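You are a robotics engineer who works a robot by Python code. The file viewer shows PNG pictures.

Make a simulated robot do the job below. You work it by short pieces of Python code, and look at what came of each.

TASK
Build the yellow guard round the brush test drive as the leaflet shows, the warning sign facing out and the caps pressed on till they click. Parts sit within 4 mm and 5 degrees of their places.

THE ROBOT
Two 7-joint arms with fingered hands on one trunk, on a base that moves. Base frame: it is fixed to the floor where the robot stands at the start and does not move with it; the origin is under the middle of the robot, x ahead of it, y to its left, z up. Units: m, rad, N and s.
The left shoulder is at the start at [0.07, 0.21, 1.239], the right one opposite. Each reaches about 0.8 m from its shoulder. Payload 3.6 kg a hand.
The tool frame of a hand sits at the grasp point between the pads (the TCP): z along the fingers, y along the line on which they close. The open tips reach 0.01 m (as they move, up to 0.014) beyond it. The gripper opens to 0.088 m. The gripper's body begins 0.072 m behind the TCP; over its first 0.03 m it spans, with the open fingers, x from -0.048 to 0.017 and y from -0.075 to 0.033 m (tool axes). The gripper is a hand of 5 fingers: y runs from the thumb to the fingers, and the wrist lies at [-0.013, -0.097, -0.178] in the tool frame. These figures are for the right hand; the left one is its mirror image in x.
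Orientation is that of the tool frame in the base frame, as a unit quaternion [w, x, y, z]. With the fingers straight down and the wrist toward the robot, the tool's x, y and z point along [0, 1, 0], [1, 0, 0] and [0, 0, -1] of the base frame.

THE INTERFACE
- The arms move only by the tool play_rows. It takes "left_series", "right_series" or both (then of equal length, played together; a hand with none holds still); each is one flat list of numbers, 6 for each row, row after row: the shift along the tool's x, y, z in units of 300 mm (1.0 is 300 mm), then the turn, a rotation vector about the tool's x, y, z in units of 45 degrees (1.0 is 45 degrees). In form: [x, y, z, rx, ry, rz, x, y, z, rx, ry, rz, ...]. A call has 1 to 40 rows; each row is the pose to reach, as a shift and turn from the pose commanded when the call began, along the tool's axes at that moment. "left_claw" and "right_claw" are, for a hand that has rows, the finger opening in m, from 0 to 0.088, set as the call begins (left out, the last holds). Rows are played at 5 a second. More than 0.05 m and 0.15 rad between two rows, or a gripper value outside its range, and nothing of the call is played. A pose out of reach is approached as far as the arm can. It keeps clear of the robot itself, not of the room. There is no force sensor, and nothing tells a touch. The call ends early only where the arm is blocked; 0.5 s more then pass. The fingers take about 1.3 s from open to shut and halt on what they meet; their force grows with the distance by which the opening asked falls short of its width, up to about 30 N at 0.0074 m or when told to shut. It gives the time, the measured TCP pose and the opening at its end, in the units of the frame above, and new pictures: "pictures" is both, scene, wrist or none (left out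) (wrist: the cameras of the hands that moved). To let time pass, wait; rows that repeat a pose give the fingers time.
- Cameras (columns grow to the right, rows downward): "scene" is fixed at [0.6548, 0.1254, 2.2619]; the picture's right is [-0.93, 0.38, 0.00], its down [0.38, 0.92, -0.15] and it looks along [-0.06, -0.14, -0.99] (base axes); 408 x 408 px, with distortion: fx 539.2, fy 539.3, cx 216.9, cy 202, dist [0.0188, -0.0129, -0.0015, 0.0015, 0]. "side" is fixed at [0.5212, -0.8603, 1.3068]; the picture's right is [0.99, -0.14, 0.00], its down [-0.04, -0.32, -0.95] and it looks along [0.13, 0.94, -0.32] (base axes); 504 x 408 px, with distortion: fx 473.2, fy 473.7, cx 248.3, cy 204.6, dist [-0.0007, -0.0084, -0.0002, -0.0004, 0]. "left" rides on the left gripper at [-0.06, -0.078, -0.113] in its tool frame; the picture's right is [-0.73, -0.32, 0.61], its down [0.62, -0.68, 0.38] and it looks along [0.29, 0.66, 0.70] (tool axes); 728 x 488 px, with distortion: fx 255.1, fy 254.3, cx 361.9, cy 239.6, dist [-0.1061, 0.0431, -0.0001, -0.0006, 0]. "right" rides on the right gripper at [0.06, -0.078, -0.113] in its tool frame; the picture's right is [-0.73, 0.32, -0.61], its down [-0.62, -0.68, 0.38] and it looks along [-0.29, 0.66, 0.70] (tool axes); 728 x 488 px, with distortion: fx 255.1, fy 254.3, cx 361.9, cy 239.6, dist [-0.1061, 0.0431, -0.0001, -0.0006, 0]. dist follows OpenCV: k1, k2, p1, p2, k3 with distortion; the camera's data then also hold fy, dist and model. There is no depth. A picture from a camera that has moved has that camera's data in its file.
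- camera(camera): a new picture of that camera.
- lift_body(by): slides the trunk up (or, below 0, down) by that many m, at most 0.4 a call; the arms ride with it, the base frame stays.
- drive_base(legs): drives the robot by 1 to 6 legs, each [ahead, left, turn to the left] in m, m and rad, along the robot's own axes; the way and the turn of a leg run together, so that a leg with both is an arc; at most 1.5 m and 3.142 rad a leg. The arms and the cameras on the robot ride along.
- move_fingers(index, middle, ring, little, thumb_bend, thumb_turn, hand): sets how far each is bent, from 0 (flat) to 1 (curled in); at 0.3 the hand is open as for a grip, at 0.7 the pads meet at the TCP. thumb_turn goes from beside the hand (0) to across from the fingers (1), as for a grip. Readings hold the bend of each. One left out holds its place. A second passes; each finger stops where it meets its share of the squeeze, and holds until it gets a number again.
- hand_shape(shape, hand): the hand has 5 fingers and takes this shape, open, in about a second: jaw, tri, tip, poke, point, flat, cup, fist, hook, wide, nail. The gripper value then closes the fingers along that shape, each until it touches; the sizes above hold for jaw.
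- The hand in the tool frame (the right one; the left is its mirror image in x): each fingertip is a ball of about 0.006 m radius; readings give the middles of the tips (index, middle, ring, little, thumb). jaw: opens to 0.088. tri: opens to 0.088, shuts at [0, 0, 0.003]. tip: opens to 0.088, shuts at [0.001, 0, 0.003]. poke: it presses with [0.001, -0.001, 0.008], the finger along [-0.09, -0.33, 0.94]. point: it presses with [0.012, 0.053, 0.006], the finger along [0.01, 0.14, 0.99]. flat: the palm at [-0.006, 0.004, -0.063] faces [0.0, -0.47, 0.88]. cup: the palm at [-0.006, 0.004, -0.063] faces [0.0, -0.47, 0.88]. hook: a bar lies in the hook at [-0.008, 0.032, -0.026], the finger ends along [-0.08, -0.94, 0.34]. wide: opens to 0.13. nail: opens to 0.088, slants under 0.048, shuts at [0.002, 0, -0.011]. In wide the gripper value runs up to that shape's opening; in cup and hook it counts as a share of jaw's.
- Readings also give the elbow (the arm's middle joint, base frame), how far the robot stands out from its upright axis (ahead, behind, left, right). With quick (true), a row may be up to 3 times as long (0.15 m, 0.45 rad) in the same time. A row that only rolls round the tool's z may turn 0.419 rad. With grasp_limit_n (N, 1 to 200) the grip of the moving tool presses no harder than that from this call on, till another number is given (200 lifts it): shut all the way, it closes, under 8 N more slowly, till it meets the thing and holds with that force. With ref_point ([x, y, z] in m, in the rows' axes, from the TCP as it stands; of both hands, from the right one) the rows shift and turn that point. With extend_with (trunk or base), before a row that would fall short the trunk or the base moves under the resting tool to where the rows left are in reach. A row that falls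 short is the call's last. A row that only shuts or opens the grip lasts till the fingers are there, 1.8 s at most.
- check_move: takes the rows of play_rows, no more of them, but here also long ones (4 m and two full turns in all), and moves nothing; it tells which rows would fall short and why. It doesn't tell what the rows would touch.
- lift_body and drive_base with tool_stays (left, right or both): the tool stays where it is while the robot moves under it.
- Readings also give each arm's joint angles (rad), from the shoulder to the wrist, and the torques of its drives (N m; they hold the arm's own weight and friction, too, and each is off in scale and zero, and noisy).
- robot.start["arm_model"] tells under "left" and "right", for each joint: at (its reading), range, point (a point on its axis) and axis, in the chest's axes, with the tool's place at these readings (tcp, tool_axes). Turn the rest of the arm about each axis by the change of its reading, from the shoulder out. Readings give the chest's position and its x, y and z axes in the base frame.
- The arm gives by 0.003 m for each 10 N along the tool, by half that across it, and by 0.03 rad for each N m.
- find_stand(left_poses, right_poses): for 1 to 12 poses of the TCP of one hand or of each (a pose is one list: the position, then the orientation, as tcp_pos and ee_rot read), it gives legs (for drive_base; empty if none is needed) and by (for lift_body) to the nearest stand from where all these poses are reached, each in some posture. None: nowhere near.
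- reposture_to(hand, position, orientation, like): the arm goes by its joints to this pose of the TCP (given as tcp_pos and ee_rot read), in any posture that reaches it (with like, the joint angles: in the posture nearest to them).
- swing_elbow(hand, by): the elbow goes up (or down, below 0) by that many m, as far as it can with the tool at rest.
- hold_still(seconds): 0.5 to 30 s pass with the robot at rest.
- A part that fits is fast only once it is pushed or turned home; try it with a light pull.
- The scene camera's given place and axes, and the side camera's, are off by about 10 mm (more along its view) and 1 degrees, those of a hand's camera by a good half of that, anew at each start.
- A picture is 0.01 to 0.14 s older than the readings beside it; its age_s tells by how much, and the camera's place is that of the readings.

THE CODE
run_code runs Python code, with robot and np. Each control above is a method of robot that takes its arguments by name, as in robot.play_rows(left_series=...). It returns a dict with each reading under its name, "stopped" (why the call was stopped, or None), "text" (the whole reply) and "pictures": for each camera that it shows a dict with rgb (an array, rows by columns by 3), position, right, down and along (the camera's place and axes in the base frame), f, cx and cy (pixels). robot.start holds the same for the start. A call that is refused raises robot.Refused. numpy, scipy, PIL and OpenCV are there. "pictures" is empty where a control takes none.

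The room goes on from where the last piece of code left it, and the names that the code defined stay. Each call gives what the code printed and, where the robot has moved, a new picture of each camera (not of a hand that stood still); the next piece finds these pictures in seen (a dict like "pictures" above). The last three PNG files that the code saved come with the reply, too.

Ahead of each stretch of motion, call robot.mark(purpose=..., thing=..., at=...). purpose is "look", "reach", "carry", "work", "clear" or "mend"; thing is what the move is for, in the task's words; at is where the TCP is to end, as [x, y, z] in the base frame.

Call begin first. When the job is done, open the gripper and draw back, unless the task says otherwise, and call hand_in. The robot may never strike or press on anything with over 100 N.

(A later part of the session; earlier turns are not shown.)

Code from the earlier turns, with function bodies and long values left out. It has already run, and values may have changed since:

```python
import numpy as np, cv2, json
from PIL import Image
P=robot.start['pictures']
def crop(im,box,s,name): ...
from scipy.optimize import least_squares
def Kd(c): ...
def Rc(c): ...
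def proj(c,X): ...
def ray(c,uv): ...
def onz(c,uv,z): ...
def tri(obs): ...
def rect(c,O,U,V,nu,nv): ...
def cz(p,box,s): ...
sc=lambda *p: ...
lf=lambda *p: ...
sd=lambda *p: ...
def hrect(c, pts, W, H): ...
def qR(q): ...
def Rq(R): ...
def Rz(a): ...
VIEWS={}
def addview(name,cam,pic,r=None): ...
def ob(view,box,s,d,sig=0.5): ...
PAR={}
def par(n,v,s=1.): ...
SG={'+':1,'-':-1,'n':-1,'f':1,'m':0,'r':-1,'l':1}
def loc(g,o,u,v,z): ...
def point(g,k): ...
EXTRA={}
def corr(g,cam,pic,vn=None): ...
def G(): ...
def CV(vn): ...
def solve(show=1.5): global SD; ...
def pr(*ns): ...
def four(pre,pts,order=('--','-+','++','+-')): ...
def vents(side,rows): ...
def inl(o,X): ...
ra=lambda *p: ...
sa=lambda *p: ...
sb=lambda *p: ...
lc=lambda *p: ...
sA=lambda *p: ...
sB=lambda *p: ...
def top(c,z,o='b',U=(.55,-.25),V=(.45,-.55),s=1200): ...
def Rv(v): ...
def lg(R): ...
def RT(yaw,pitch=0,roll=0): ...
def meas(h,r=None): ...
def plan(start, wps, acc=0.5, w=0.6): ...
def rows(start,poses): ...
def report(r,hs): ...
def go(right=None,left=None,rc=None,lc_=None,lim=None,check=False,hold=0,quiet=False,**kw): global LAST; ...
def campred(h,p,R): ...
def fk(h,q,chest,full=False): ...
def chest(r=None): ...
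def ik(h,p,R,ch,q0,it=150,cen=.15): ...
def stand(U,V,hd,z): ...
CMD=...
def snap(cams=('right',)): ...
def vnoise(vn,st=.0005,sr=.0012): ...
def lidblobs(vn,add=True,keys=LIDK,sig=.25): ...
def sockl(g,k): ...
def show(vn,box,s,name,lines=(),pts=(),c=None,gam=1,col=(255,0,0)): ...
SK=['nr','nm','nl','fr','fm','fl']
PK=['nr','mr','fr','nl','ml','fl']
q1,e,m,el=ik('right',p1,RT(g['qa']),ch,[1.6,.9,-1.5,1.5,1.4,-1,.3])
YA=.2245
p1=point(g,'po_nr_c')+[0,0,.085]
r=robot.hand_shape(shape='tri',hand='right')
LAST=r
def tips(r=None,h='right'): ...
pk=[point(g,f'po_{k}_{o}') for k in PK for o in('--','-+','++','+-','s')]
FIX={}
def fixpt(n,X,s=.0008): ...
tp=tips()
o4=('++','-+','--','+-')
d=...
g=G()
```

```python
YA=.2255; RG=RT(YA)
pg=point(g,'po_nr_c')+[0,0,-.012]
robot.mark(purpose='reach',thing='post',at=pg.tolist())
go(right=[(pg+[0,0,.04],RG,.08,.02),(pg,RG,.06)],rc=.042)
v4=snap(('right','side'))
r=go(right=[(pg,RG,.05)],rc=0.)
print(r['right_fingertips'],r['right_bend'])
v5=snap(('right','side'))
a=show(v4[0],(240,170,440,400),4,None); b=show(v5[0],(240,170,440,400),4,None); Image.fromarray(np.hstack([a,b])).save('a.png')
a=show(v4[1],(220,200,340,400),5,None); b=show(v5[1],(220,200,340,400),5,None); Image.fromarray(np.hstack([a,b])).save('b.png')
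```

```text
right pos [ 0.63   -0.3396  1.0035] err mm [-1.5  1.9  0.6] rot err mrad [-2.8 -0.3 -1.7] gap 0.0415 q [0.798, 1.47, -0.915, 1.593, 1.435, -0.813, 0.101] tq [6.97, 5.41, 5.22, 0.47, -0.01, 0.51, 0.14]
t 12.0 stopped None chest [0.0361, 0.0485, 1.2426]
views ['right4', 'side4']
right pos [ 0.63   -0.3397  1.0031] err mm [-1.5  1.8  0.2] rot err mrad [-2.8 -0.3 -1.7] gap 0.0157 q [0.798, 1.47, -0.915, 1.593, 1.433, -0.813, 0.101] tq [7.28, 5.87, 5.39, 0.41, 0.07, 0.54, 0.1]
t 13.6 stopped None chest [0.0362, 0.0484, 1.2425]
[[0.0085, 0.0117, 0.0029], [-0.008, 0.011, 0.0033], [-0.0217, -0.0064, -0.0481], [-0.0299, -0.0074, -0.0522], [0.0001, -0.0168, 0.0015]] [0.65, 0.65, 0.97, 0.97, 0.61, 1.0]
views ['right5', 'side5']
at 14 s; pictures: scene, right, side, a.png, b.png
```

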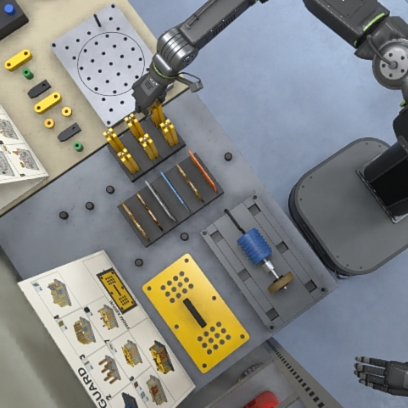

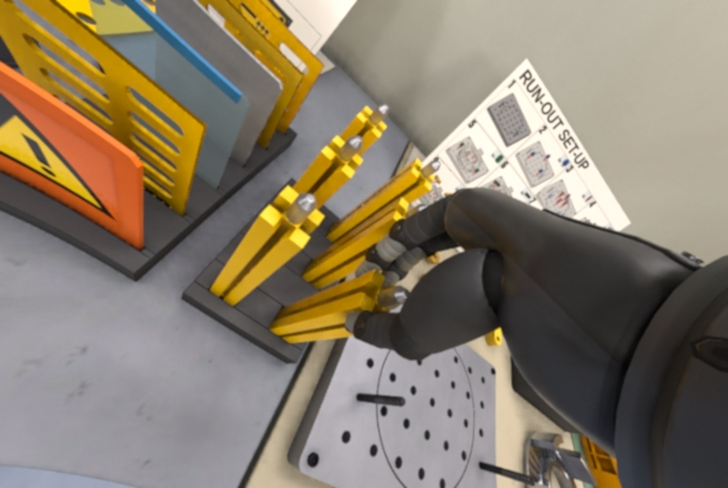

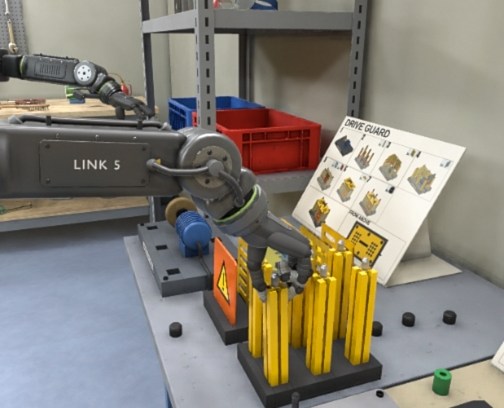

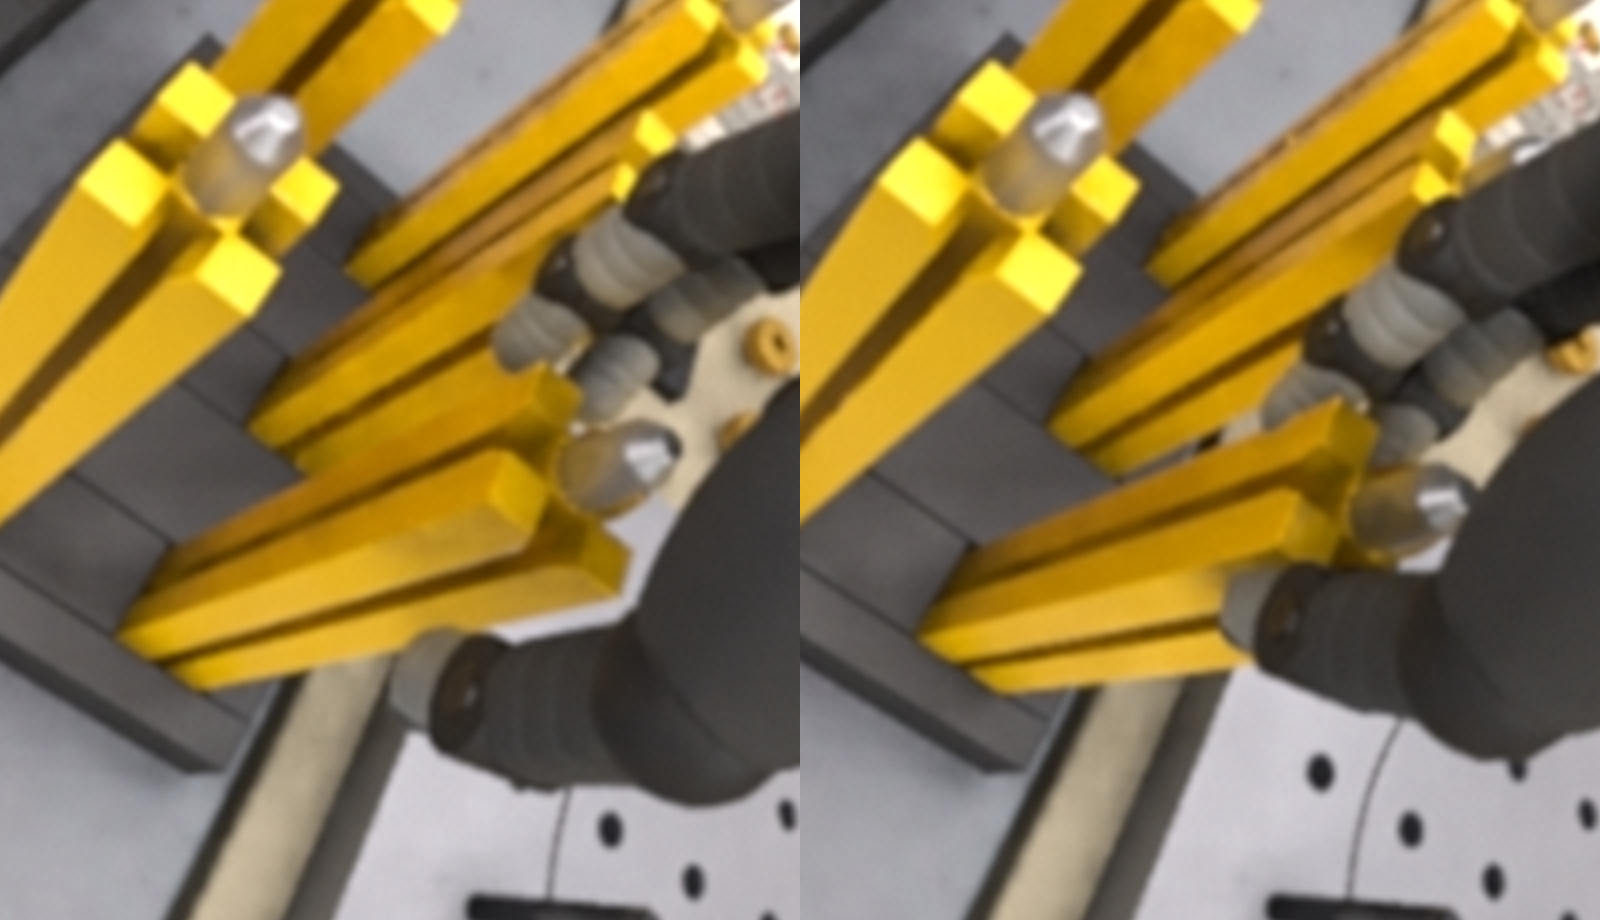

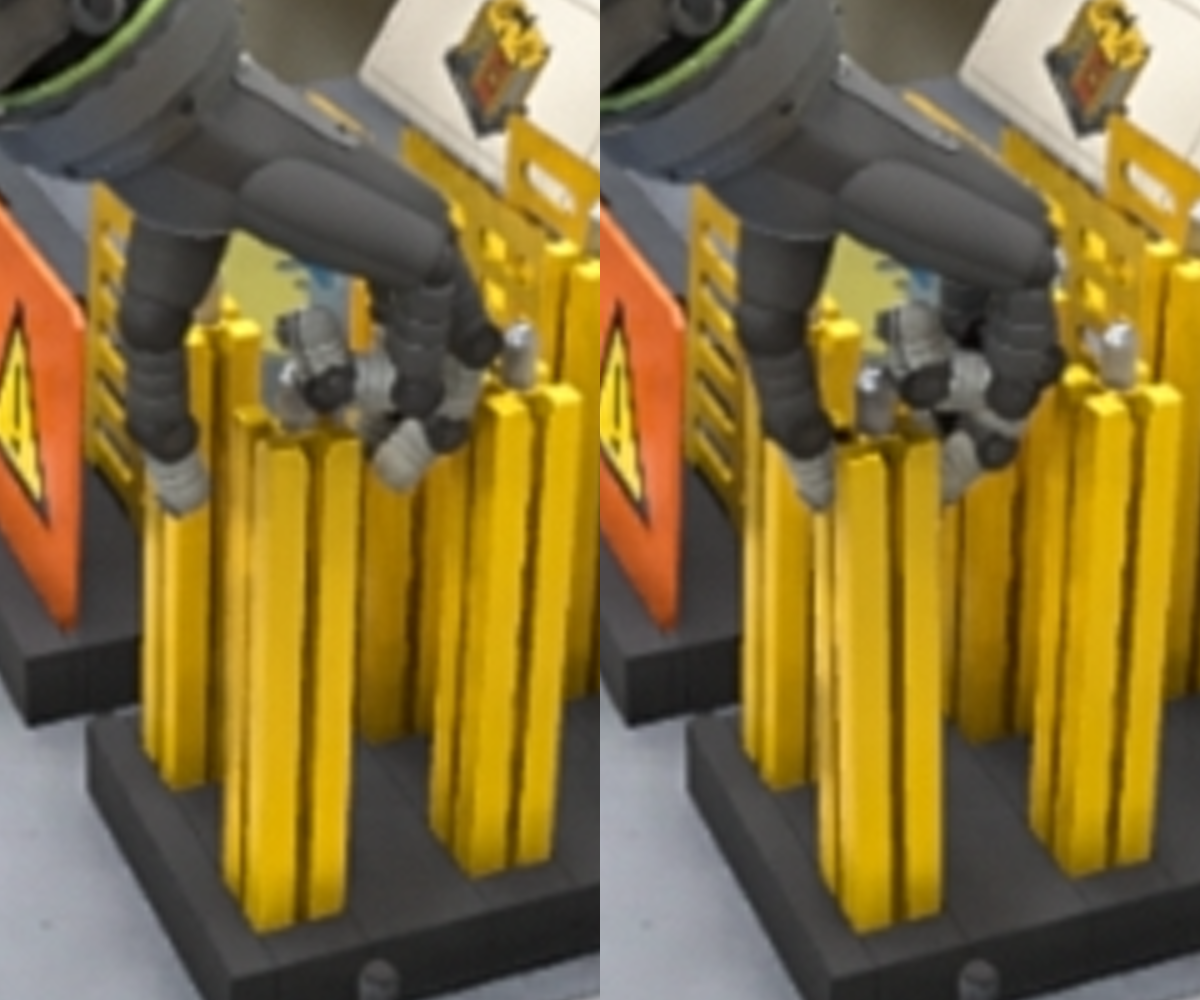

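```python
def sock(k,z): return loc(G(),'b',SG[k[0]]*.06,SG[k[1]]*.12,z)
p0=CMD['right'][0]; pt=sock('nl',1.05)
w=[(p0+[0,0,.035],RG,.06,.01),(p0+[0,0,.215],RG,.2,.04),(loc(g,'b',-.06,-.2,1.215),RG,.22,.05),(sock('nl',1.19),RG,.22,.06),(pt,RG,.15)]
r=go(right=w,check=True)
if 'every row is in reach' in r['text']:
    robot.mark(purpose='carry',thing='post',at=sock('nl',1.003).tolist())
    r=go(right=w); print(r['right_fingertips'])
    v6=snap(('right','left','side','scene'))
```

```text
27 rows every row is in reach
right fingertips at the last pose, as now bent (base frame): [[0.446, 0.216, 1.047], [0.449, 0.201, 1.047], [0.436, 0.185, 1.098], [0.437, 0.176, 1.103], [0.42, 0.203, 1.048]]
right pos [0.435  0.2086 1.0498] err mm [-1.8  1.8 -0.2] rot err mrad [-5.6 -0.6 -1.7] gap 0.008 q [2.147, -0.023, -2.086, 1.995, 1.262, -1.126, 2.08] tq [11.25, 2.17, 3.7, -1.67, -0.54, -0.13, 0.14]
t 20.2 stopped None chest [0.036, 0.0519, 1.2425]
[[0.0059, 0.0078, 0.0034], [-0.0081, 0.0076, 0.0029], [-0.0212, -0.0026, -0.0552], [-0.0309, -0.0047, -0.0592], [-0.0006, -0.0126, 0.0008]]
views ['right6', 'left6', 'side6', 'scene6']
at 20 s; pictures: scene, right, side
```

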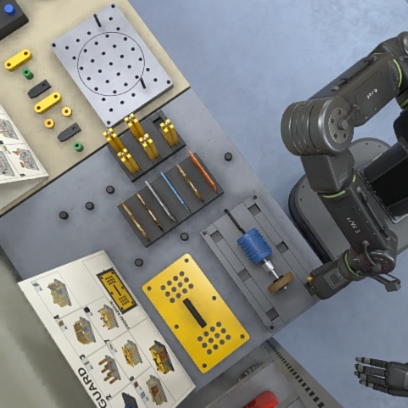

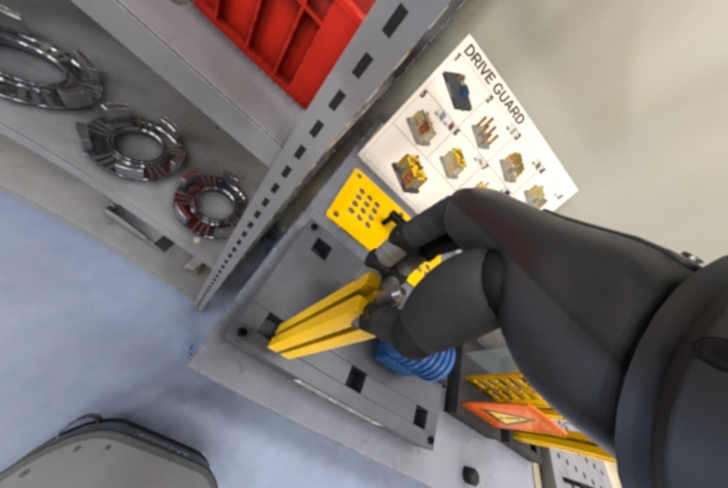

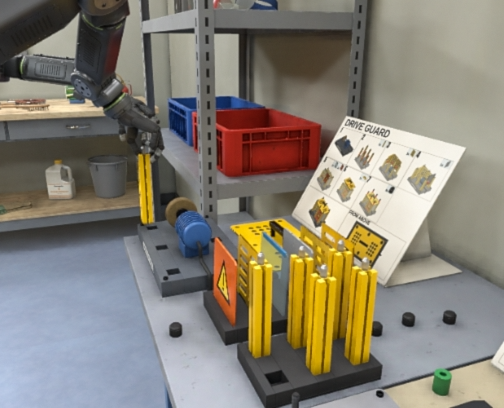

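```python
show('right6',(220,220,440,400),6,'a.png')
show('left6',(420,40,640,270),5,'b.png')
show('side6',(100,90,200,260),7,'c.png')
```

```text
at 20 s; pictures: a.png, b.png, c.png
```

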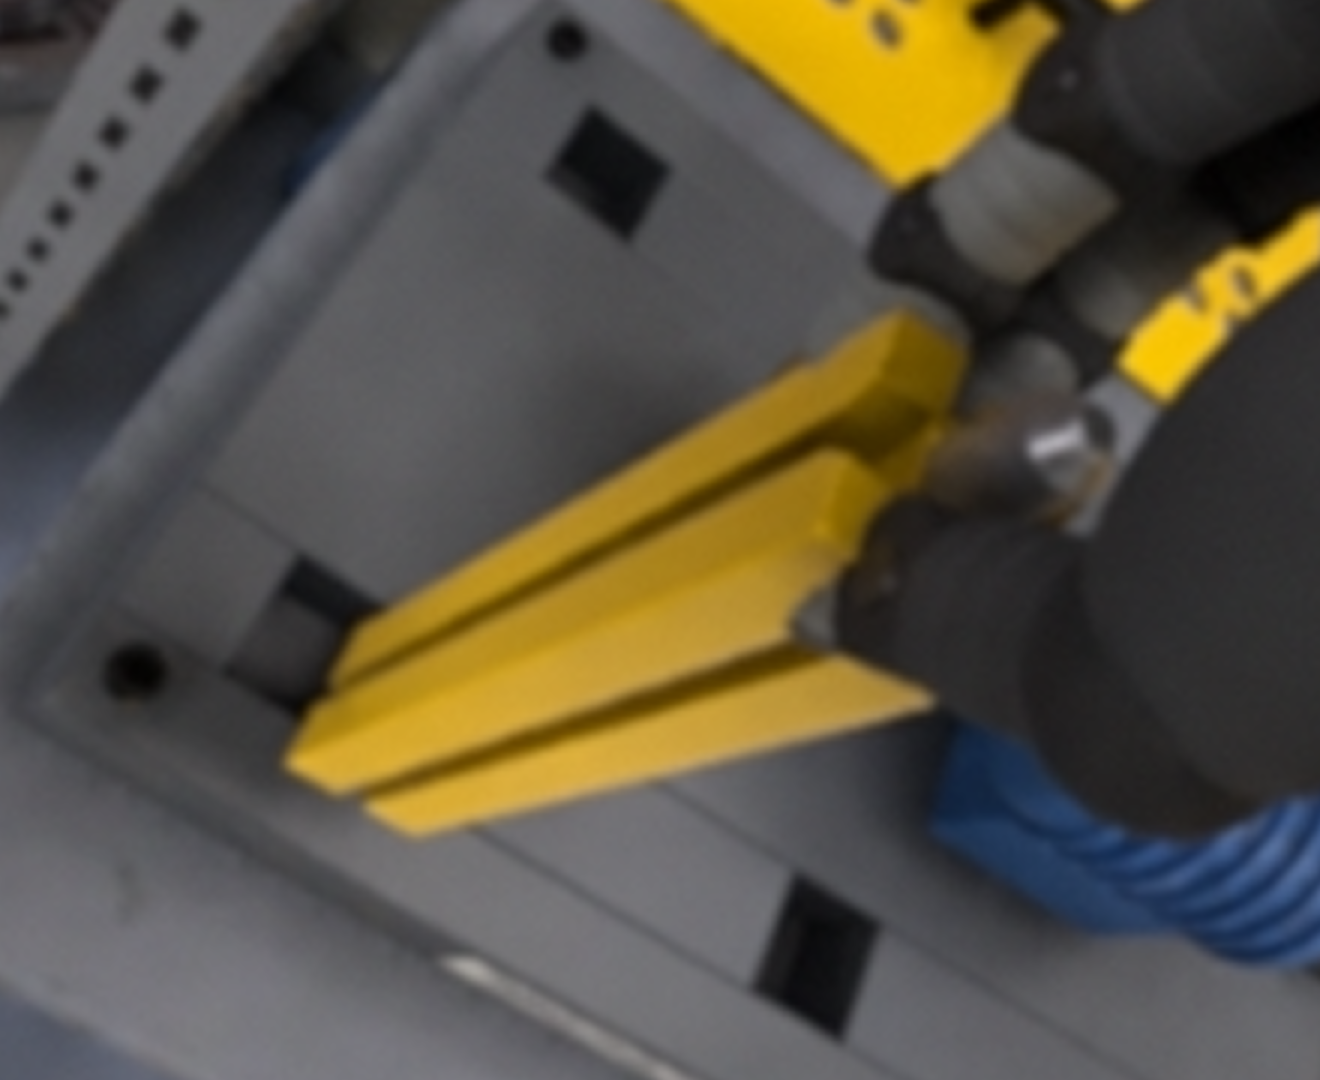

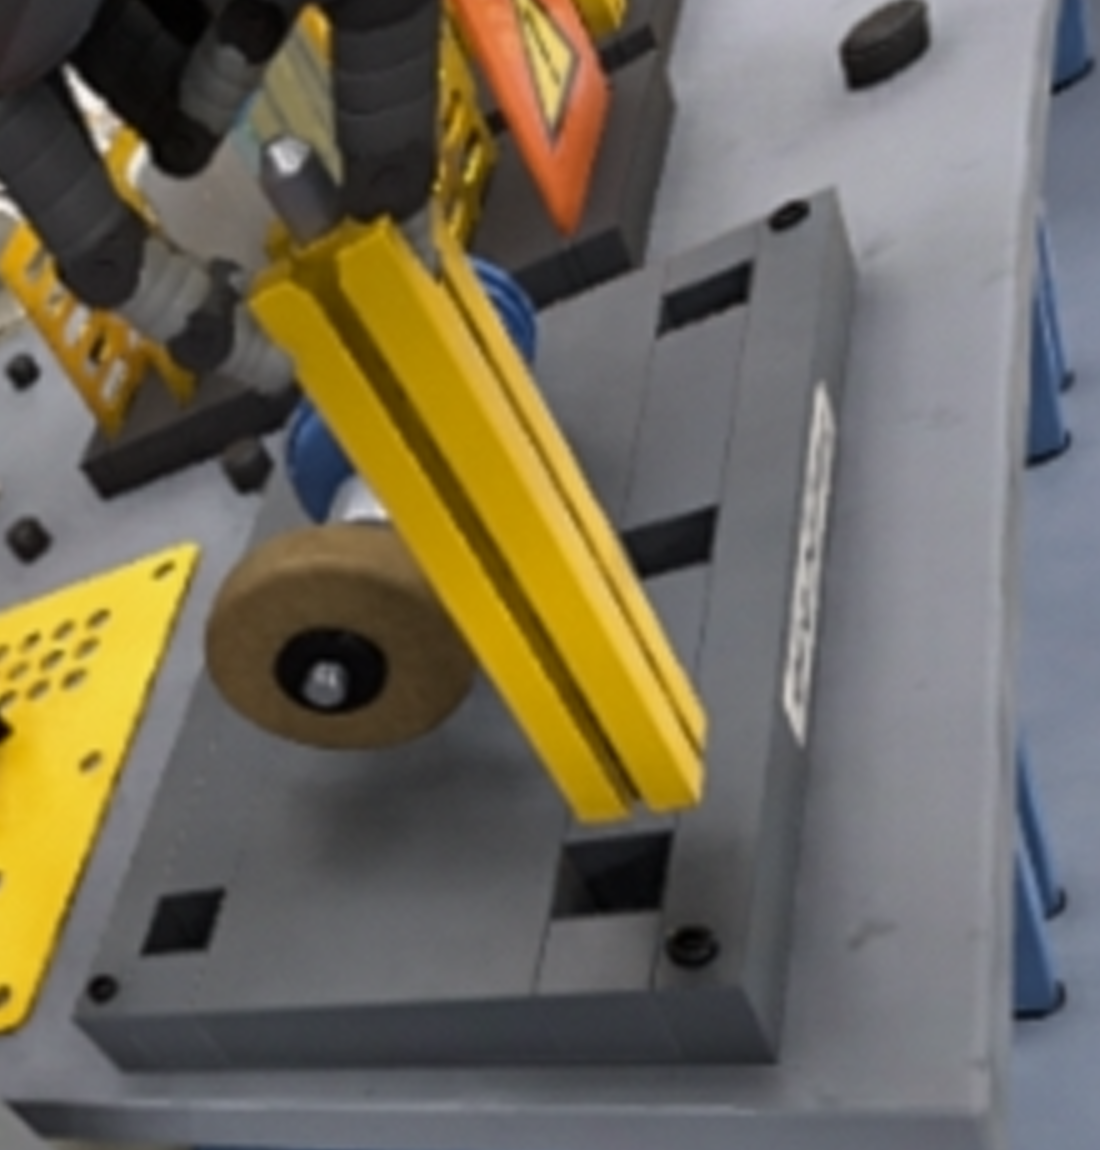

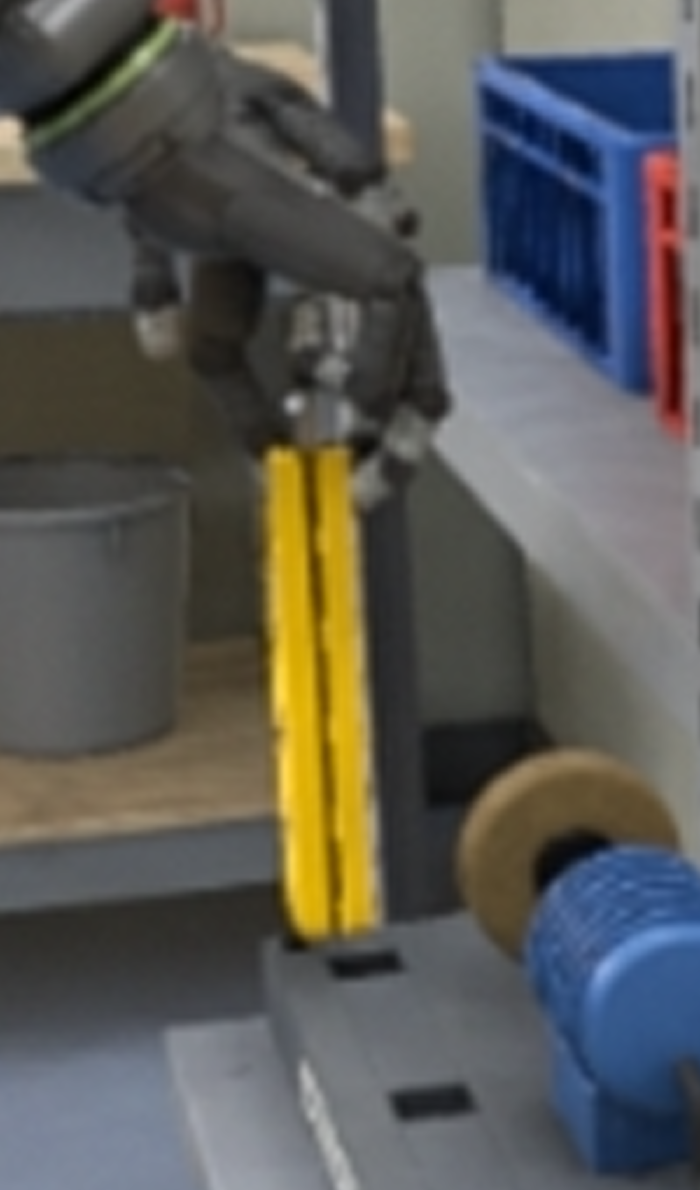

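```python
from scipy.ndimage import map_coordinates, gaussian_filter1d
from scipy.spatial import ConvexHull
def chan(c,kind):
    im=c['rgb'].astype(np.float32)
    if kind=='y': return (im[...,0]+im[...,1])/2-im[...,2]
    if kind=='o': return im[...,0]-im[...,2]
    if kind=='b': return im[...,2]-im[...,0]
    return im.mean(2)
def edgeobs(c,img,A,B,inside,pol,search=3,step=2.,t0=.08,t1=.92,thr=6,ridge=False):
    # pol=+1: inside brighter than outside. returns (t, uv, outward normal, strength)
    A=np.array(A);B=np.array(B)
    if min((A-c['position'])@c['along'],(B-c['position'])@c['along'])<.02: return []
    l=np.linalg.norm(np.diff(proj(c,[A,B]),axis=0))*(t1-t0); n=int(np.clip(l/step,2,40)); ts=np.linspace(t0,t1,n)
    X=A+ts[:,None]*(B-A); u=proj(c,X); tg=proj(c,X+1e-3*(B-A))-u; tg/=np.linalg.norm(tg,axis=1)[:,None]; nn=np.c_[-tg[:,1],tg[:,0]]
    ui=proj(c,inside)[0]
    if (ui-u[n//2])@nn[n//2]>0: nn=-nn
    s=np.arange(-search-1.5,search+1.51,.25); out=[]; H,W=img.shape
    for t,uu,n_,t_ in zip(ts,u,nn,tg):
        if not(search+2<uu[0]<W-search-3 and search+2<uu[1]<H-search-3): continue
        pr_=np.mean([map_coordinates(img,[uu[1]+s*n_[1]+k*t_[1],uu[0]+s*n_[0]+k*t_[0]],order=1) for k in(-.7,0,.7)],0)
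        gr=-pol*gaussian_filter1d(pr_,3,order=2,mode='nearest')*16 if ridge else -pol*gaussian_filter1d(pr_,2,order=1,mode='nearest')*4
        i=6+np.argmax(gr[6:-6])
        if gr[i]<thr or i==6 or i==len(s)-7: continue
        dd=.5*(gr[i-1]-gr[i+1])/(gr[i-1]-2*gr[i]+gr[i+1]-1e-9)
        out.append((t,uu+n_*(s[i]+.25*dd),n_,gr[i]))
    return out
def localize(vn,socks=SK,verbose=True,st=.0008,sr=.0015,extra=None):
    # refines the pose of one view on the sockets and lid holes; the rest stays
    names=[f'{vn}_{a}{i}' for a in 'tr' for i in range(3)]; vnoise(vn,st,sr); V=VIEWS[vn]
    for it,se in enumerate((3,1.5)):
        g=G(); c=CV(vn); L=chan(c,'l'); sat=np.abs(chan(c,'o')); X=[];U=[];N=[];S=[]
        for k in socks:
            Q=sockl(g,k); ce=np.mean(Q[:4],0)
            for A,B in zip(Q[:-1],Q[1:]):
                for t,uv,n,s in edgeobs(c,L,A,B,ce,-1,se,t0=.2,t1=.8,thr=3.5):
                    a=[map_coordinates(sat,[[uv[1]+d*n[1]],[uv[0]+d*n[0]]],order=1)[0] for d in(-2,0,2)]
                    if max(a)<22: X.append(A+t*(B-A));U.append(uv);N.append(n);S.append(.5)
        ne=len(X)
        if LIDON[0]:
            import io,contextlib
            with contextlib.redirect_stdout(io.StringIO()): bl=lidblobs(vn,False)
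            for k,uv,_,_ in bl:
                for n in([1,0],[0,1]): X.append(point(g,k));U.append(uv);N.append(n);S.append(.35)
        if extra:
            for x_,u_,n_,s_ in extra(c,se): X.append(x_);U.append(u_);N.append(n_);S.append(s_)
        if len(X)<6: print(vn,'not localized'); return
        X,U,N,S=map(np.array,(X,U,N,S))
        def res(x):
            g.update(zip(names,x)); e=((proj(corr(g,V['cam'],V['pic'],vn),X)-U)*N).sum(1)/S
            return np.r_[e/np.sqrt(1+(e/2)**2)**.8,x/np.array([st]*3+[sr]*3)]
        s=least_squares(res,[PAR[n][0] for n in names],x_scale=1e-3)
        for n,v in zip(names,s.x): PAR[n][0]=v
    if verbose: print(vn,'edges',ne,'other',len(X)-ne,'med px %.2f'%np.median(np.abs(s.fun[:-6]*S)),'corr',np.round(s.x*1e3,1))
LIDON=[True]
PW=[.011,.16]
def postverts(w,L,ch=.0012,chz=.003):
    sq=np.array([[-1,-1],[-1,1],[1,1],[1,-1.]])
    return np.r_[np.c_[sq*w,np.zeros(4)],np.c_[sq*w,np.full(4,-L+chz)],np.c_[sq*(w-ch),np.full(4,-L)]]
def fitpost(views,top,R,free=False,zvis={},prior=(.003,.003,.003,.04,.04,.04),searches=(6,4,2,1.5),Lfix=None):
    x=np.r_[np.zeros(6),PW]; top0=np.array(top,float); R0_=R.copy()
    for se in searches:
        Rk=Rv(x[3:6])@R0_; tk=top0+x[:3]; D=[]
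        for vn in views:
            c=CV(vn); Y=chan(c,'y'); Lm=chan(c,'l'); Vt=postverts(*x[6:]); W=Vt@Rk.T+tk; cam=VIEWS[vn]['cam']; sv=se*(1 if cam in('left','right') else .6)
            und=(W-c['position'])@Rc(c); hv=ConvexHull(und[:,:2]/und[:,2:]).vertices; z0,z1=zvis.get(cam,(0,2))
            for i,j in zip(hv,np.roll(hv,-1)):
                if i>j: i,j=j,i
                if j<4: 
                    if cam=='right': continue
                    rg=[(.05,.25),(.75,.95)]
                elif i<4: rg=[(.13,.97)]
                elif i>=8: rg=[(.08,.3),(.7,.92)]
                else: continue
                for t0,t1 in rg:
                    for t,uv,n,s in edgeobs(c,Y,W[i],W[j],W.mean(0),1,sv,t0=t0,t1=t1,thr=12):
                        if z0<(W[i]+t*(W[j]-W[i]))[2]<z1: D.append((vn,np.eye(12)[i]*(1-t)+np.eye(12)[j]*t,uv,n,.5))
            if cam in('right','left') and se<=2:   # the corner that faces the camera: brightness step
                k=int(np.argmin(np.linalg.norm(W[4:8]-c['position'],axis=1)))
                if k+4 not in hv:
                    oo=[edgeobs(c,Lm,W[k],W[k+4],W[(k+1)%4+4],p_,1.5,t0=.2,t1=.95,thr=2.5) for p_ in(1,-1)]
                    for t,uv,n,s in max(oo,key=lambda o:sum(a[3] for a in o)):
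                        if z0<(W[k]+t*(W[k+4]-W[k]))[2]<z1: D.append((vn,np.eye(12)[k]*(1-t)+np.eye(12)[k+4]*t,uv,n,.8))
        DD={vn:[np.array([d[k] for d in D if d[0]==vn]) for k in(1,2,3,4)] for vn in views}; CC={vn:CV(vn) for vn in views}
        def res(x,raw=False):
            W=postverts(*x[6:])@(Rv(x[3:6])@R0_).T+top0+x[:3]; o={}
            for vn,(M,U,N,S) in DD.items():
                if len(M): o[vn]=((proj(CC[vn],M@W)-U)*N).sum(1)/(1 if raw else S)
            if raw: return o
            e=np.concatenate(list(o.values())); k=max(1.5,se*.8)
            return np.r_[e/(1+(e/k)**2)**.4,x[:6]/prior,(x[6:]-PW)/(np.array([.001,.01]) if free else 1e-5)]
        s=least_squares(res,x,x_scale=[1e-3]*3+[1e-2]*3+[1e-3]*2); x=s.x
    Rk=Rv(x[3:6])@R0_; tk=top0+x[:3]; bot=tk+Rk@[0,0,-x[7]]
    print('fit',{vn:(len(e),round(float(np.median(np.abs(e))),2)) for vn,e in res(x,True).items()},'w,L',x[6:])
    print(' top',inb(tk),'foot',inb(bot),'tilt mrad (about U,V,z)',np.round(Rz(-YA)@lg(Rk@Rz(-YA))*1e3))
    return tk,Rk,x[6:]
def inb(X): return np.round(inl('b',X)*1e3,1)
def postl(tk,Rk,wl=None):
    W=postverts(*(PW if wl is None else wl))@Rk.T+tk
    return [[W[i],W[i+4],W[i+8]] for i in range(4)]+[W[[0,1,2,3,0]],W[[8,9,10,11,8]]]
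def around(vn,Xs,m=15):
    u=proj(CV(vn),Xs); return (*(u.min(0)-m).astype(int),*(u.max(0)+m).astype(int))
def multi(views,Xs,lines,name='a.png',Hh=800,m=15,pts=(),gam=1):
    ims=[]
    for vn in views:
        b=around(vn,Xs,m); im=show(vn,b,max(2,min(10,int(Hh/max(b[3]-b[1],(b[2]-b[0])*.9)))),None,lines=lines,pts=pts,gam=gam); ims.append(im)
    h=max(i.shape[0] for i in ims); Image.fromarray(np.hstack([np.pad(i,((0,h-i.shape[0]),(0,6),(0,0))) for i in ims])).save(name)
for vn in('right6','left6'): localize(vn)
p,R=meas('right')
tk,Rk,wl=fitpost(['right6','left6','side6'],p+Rz(YA)@[-.007,0,.012],Rz(YA),free=True,searches=(10,8,6,4,2,1.5))
print('tcp',inb(p))
multi(['right6','left6'],[tk+[0,0,.02],sock('nl',.88)],postl(tk,Rk,wl)+[sockl(g,'nl')],m=22)
multi(['side6'],[tk+[0,0,.02],sock('nl',.88)],postl(tk,Rk,wl)+[sockl(g,'nl')],'b.png',m=22)
```

```text
right6 edges 74 other 28 med px 0.10 corr [-0.9  0.4 -0.5  1.9 -0.8  0.5]
left6 edges 61 other 36 med px 0.10 corr [ 0.2 -0.  -0.   0.3 -1.1 -0.5]
fit {'right6': (80, 0.08), 'left6': (88, 0.09), 'side6': (70, 0.21)} w,L [0.012  0.1572]
 top [-68.7 119.2 209.1] foot [-72.  108.8  52.3] tilt mrad (about U,V,z) [-66.  22.  16.]
tcp [-61.4 122.2 198.2]
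at 20 s; pictures: a.png, b.png
```

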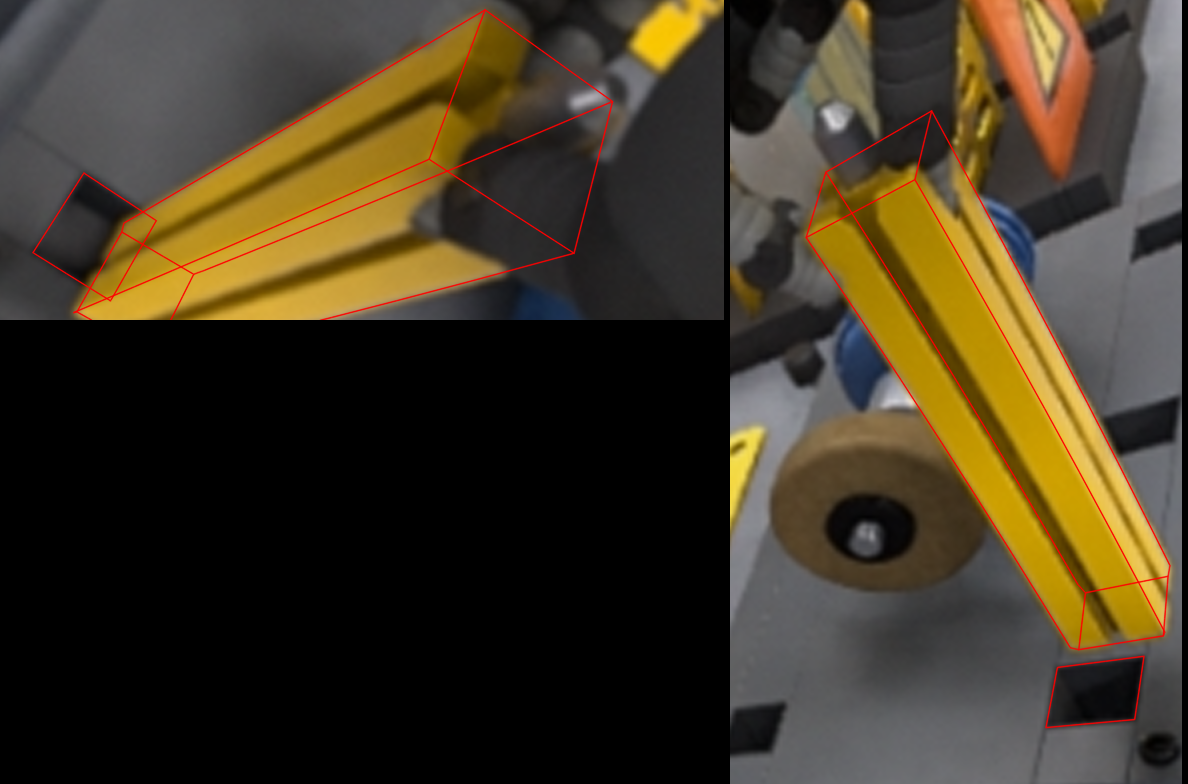

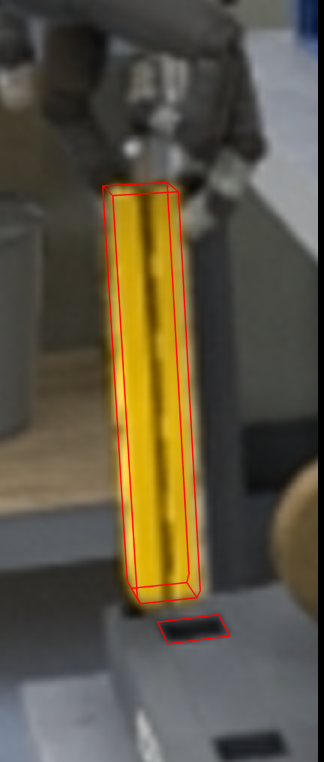

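```python
PW[:]=[.0119,.1572]
def handfor(tk,Rk,tdes,Rdes,h='right'):
    D=Rdes@Rk.T; p,R=CMD[h]; return tdes+D@(p-tk),D@R
pn,Rn=handfor(tk,Rk,sock('nl',g['bz']+.006+PW[1]),Rz(YA))
r=go(right=[(pn,Rn,.04)]); print(r['right_fingertips'])
def lookpost(k,top,R,cams=('right','left','side'),**kw):
    vs=snap(cams)
    for vn in vs:
        if VIEWS[vn]['cam'] in('right','left'): localize(vn)
    tk,Rk,wl=fitpost(vs,top,R,**kw)
    multi(vs,[tk+[0,0,.02],sock(k,.87)],postl(tk,Rk,wl)+[sockl(g,k)],m=25,Hh=650)
    multi(vs[:2],[tk+Rk@[0,0,-PW[1]],sock(k,.88)],[],'b.png',m=28,Hh=650)
    return tk,Rk,vs
tk,Rk,vs=lookpost('nl',sock('nl',g['bz']+.006+PW[1]),Rz(YA))
```

```text
right pos [0.4455 0.2089 1.0361] err mm [ 0.2 -1.2  0.2] rot err mrad [-5.7 -0.7  0.5] gap 0.008 q [2.066, 0.017, -2.086, 2.004, 1.138, -1.14, 2.149] tq [11.55, 1.62, 3.91, -1.65, -0.57, -0.1, 0.16]
t 21.3 stopped None chest [0.0365, 0.0509, 1.2416]
[[0.0059, 0.0078, 0.0034], [-0.0081, 0.0076, 0.0029], [-0.0212, -0.0026, -0.0552], [-0.0309, -0.0047, -0.0592], [-0.0006, -0.0126, 0.0008]]
views ['right7', 'left7', 'side7']
right7 edges 68 other 28 med px 0.09 corr [-0.5  1.5 -0.1  0.2 -1.1 -0.7]
left7 edges 54 other 34 med px 0.10 corr [ 0.2 -0.1  0.1  0.3 -0.9 -0.4]
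fit {'right7': (80, 0.08), 'left7': (89, 0.06), 'side7': (61, 0.1)} w,L [0.0119 0.1572]
 top [-60.  119.4 196.2] foot [-60.1 118.4  39. ] tilt mrad (about U,V,z) [-6.  1. -2.]
at 21 s; pictures: scene, right, side, a.png, b.png
```

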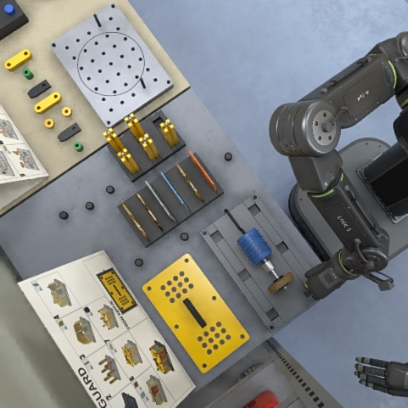

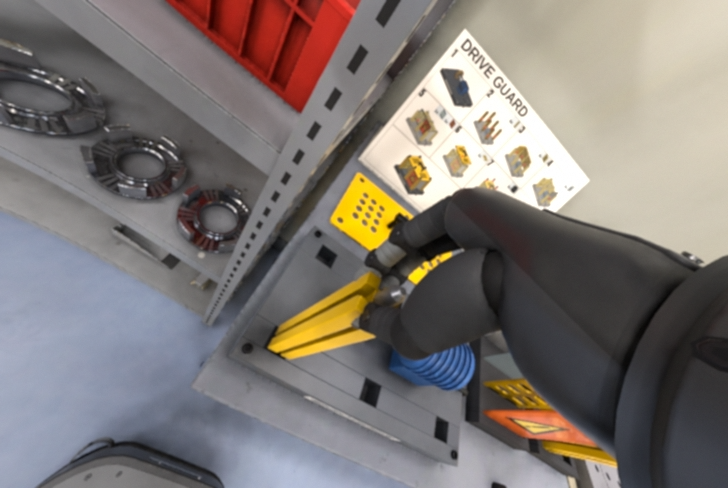

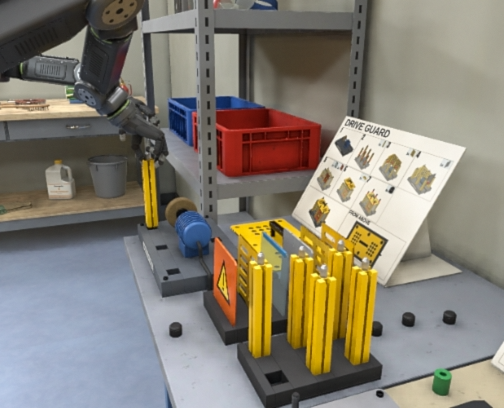

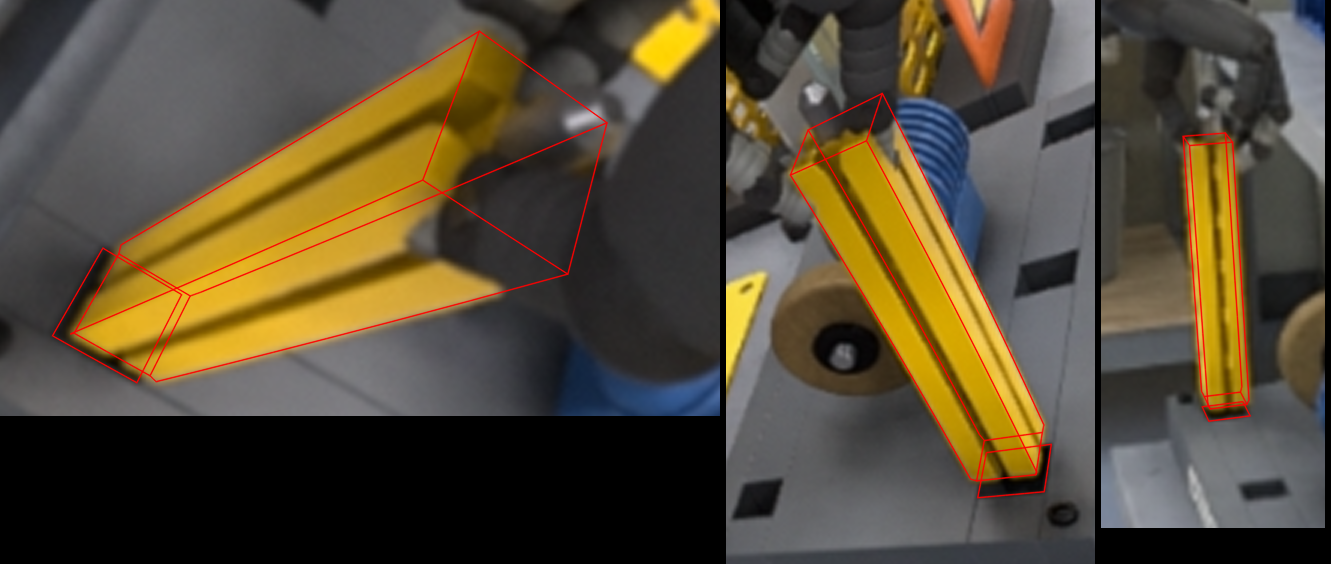

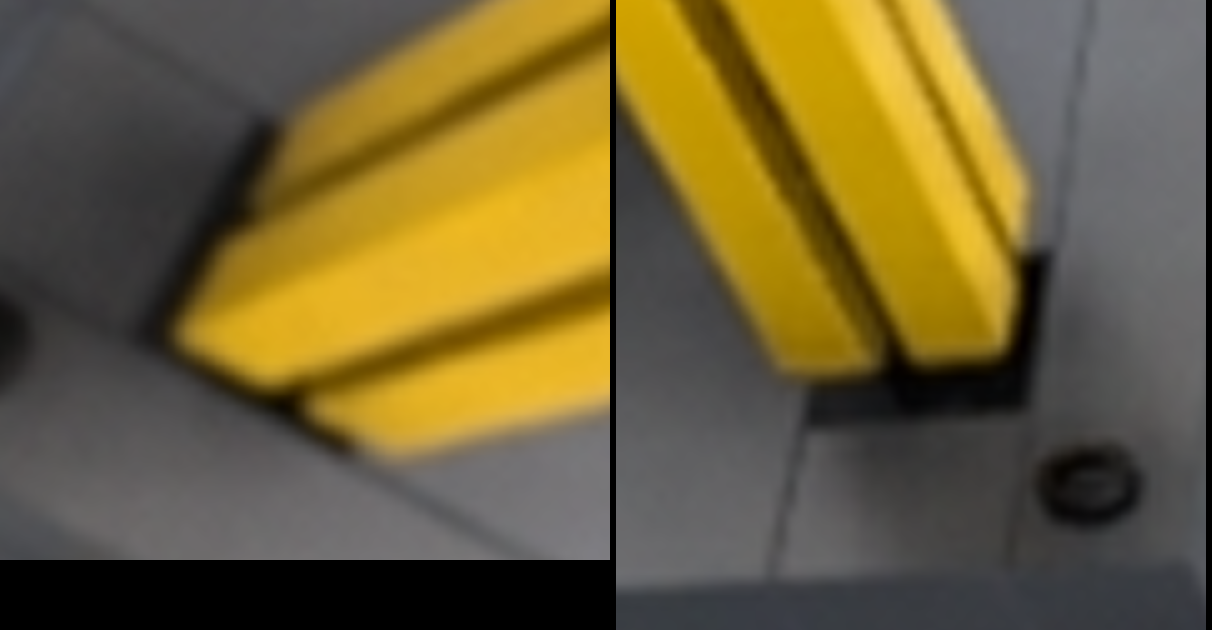

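```python
def depth(vn,key,uv):
    c=CV(vn); X=point(g,key); zs=np.linspace(0,.04,161); e=np.linalg.norm(proj(c,X-np.outer(zs,[0,0,1]))-uv,axis=1); return zs[e.argmin()],e.min().round(1)
print(depth('right2','so_fr_++',cz((880,433),(0,150),5)),depth('right2','so_fm_++',cz((436,155),(0,150),5)),depth('right0','so_fr_++',cz((497,697),(0,0),5)),depth('left0','so_fr_+-',cz((640,208),(410,160),4)))
pn,Rn=handfor(tk,Rk,sock('nl',g['bz']+.003+PW[1]),Rz(YA))
r=go(right=[(pn,Rn,.015),(pn-[0,0,.012],Rn,.015)]); print(r['right_fingertips'])
tk,Rk,vs=lookpost('nl',sock('nl',g['bz']-.009+PW[1]),Rz(YA),zvis={k:(g['bz']+.003,2) for k in P})
```

```text
(np.float64(0.021750000000000002), np.float64(0.2)) (np.float64(0.02525), np.float64(0.2)) (np.float64(0.02525), np.float64(0.6)) (np.float64(0.026000000000000002), np.float64(0.7))
right pos [0.4464 0.212  1.0194] err mm [ 1.3  1.2 -0. ] rot err mrad [-0.8  5.5 -4.2] gap 0.0079 q [2.026, 0.01, -2.108, 1.995, 1.089, -1.133, 2.18] tq [11.66, 0.99, 3.97, -1.54, -0.6, -0.17, 0.15]
t 22.8 stopped None chest [0.0366, 0.0509, 1.2416]
[[0.0076, 0.009, 0.0027], [-0.0081, 0.0076, 0.0029], [-0.0212, -0.0026, -0.0552], [-0.0309, -0.0047, -0.0592], [-0.0006, -0.0126, 0.0008]]
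views ['right8', 'left8', 'side8']
right8 edges 63 other 28 med px 0.07 corr [-1.7  1.  -0.5 -0.2 -1.8 -0.6]
left8 edges 46 other 36 med px 0.10 corr [ 0.1  0.1 -0.   0.5 -1.1 -0.5]
fit {'right8': (76, 0.09), 'left8': (81, 0.07), 'side8': (53, 0.19)} w,L [0.0119 0.1572]
 top [-59.2 120.7 180.4] foot [-59.7 120.2  23.2] tilt mrad (about U,V,z) [-3.  3.  9.]
at 23 s; pictures: scene, right, side, a.png, b.png
```

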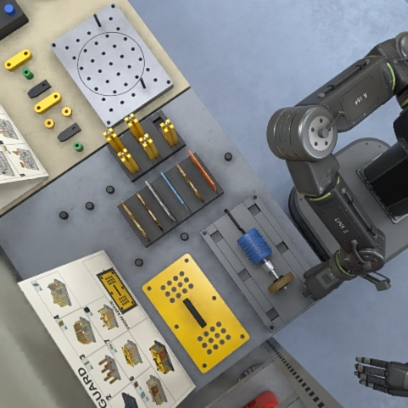

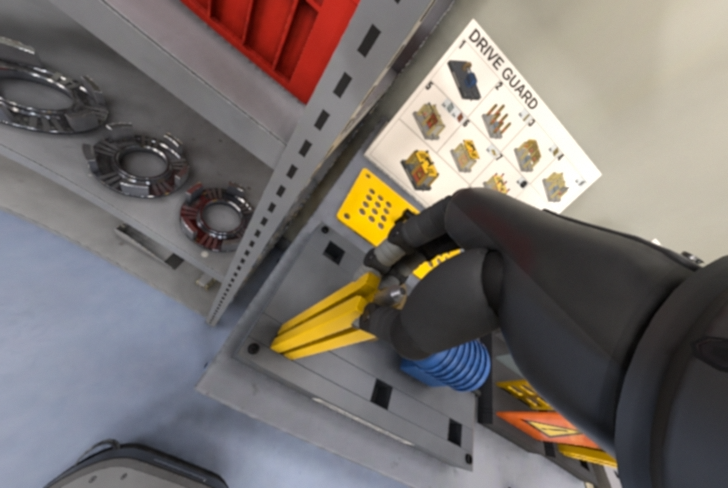

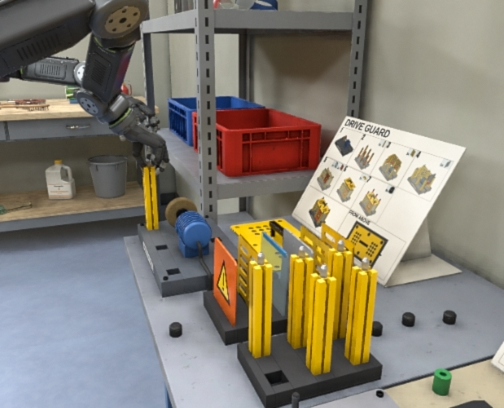

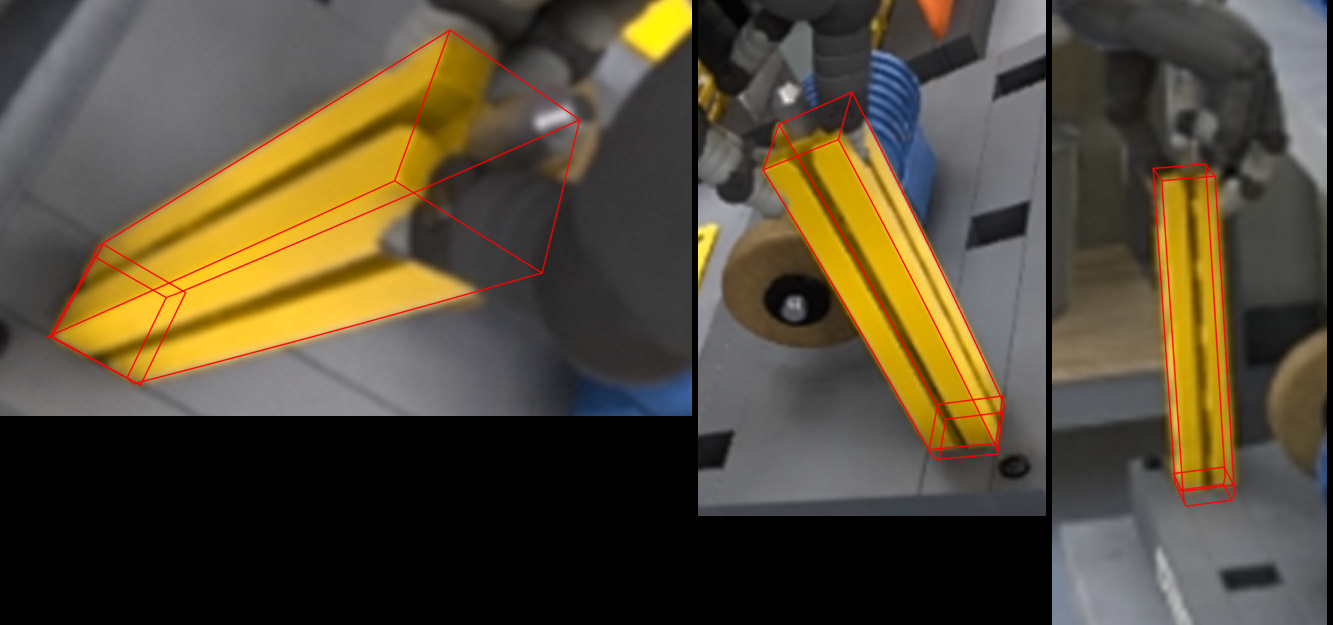

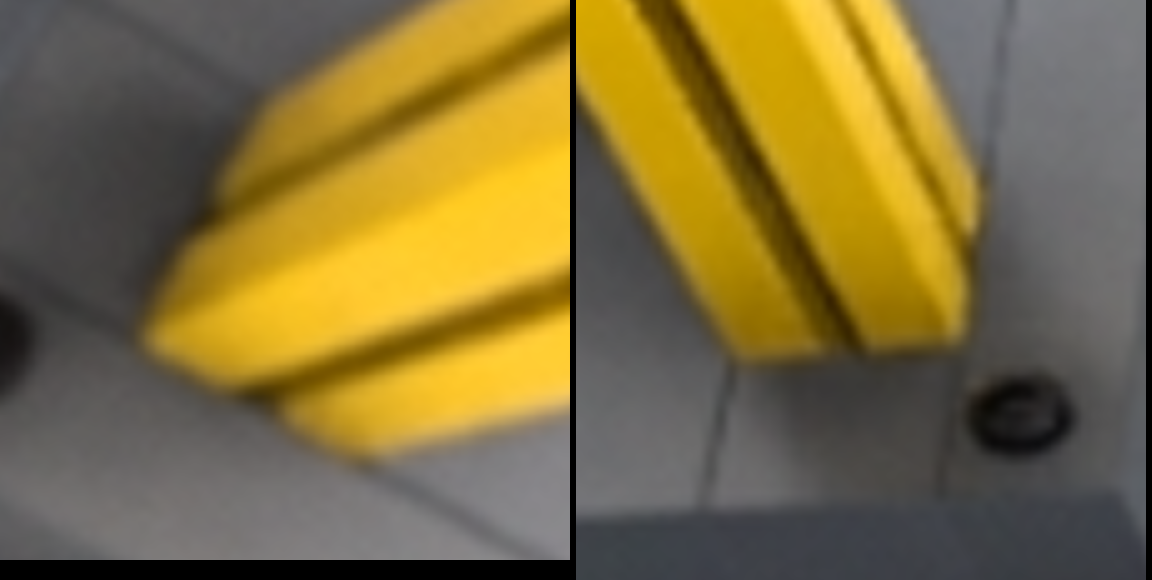

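```python
robot.mark(purpose='work',thing='post',at=(CMD['right'][0]-[0,0,.0215]).tolist())
pn,Rn=CMD['right']; pn=pn+Rz(YA)@[-.0005,-.0005,-.0215]
r=go(right=[(pn,Rn,.025)]); print(r['right_fingertips'])
tk,Rk,vs=lookpost('nl',sock('nl',g['tz']+.163),Rz(YA),zvis={k:(g['bz']+.003,2) for k in P})
```

```text
right pos [0.4461 0.2104 1.0024] err mm [1.3 0.2 4.5] rot err mrad [3.5 4.4 0.2] gap 0.0081 q [1.969, 0.005, -2.119, 1.984, 1.031, -1.15, 2.197] tq [7.24, 0.27, 1.78, 0.49, 0.6, 0.31, 0.0]
t 24.4 stopped None chest [0.0358, 0.0511, 1.2409]
[[0.0058, 0.008, 0.003], [-0.0081, 0.0076, 0.0029], [-0.0212, -0.0026, -0.0552], [-0.0309, -0.0047, -0.0592], [-0.0006, -0.0126, 0.0008]]
views ['right9', 'left9', 'side9']
right9 edges 65 other 28 med px 0.08 corr [-1.2  1.  -0.5 -0.3 -1.4 -0.5]
left9 edges 48 other 34 med px 0.10 corr [ 0.1 -0.   0.   0.4 -1.  -0.3]
fit {'right9': (66, 0.1), 'left9': (71, 0.06), 'side9': (47, 0.12)} w,L [0.0119 0.1572]
 top [-60.3 120.1 163. ] foot [-59.9 120.2   5.8] tilt mrad (about U,V,z) [ 0. -3. 10.]
at 24 s; pictures: scene, right, side, a.png, b.png
```

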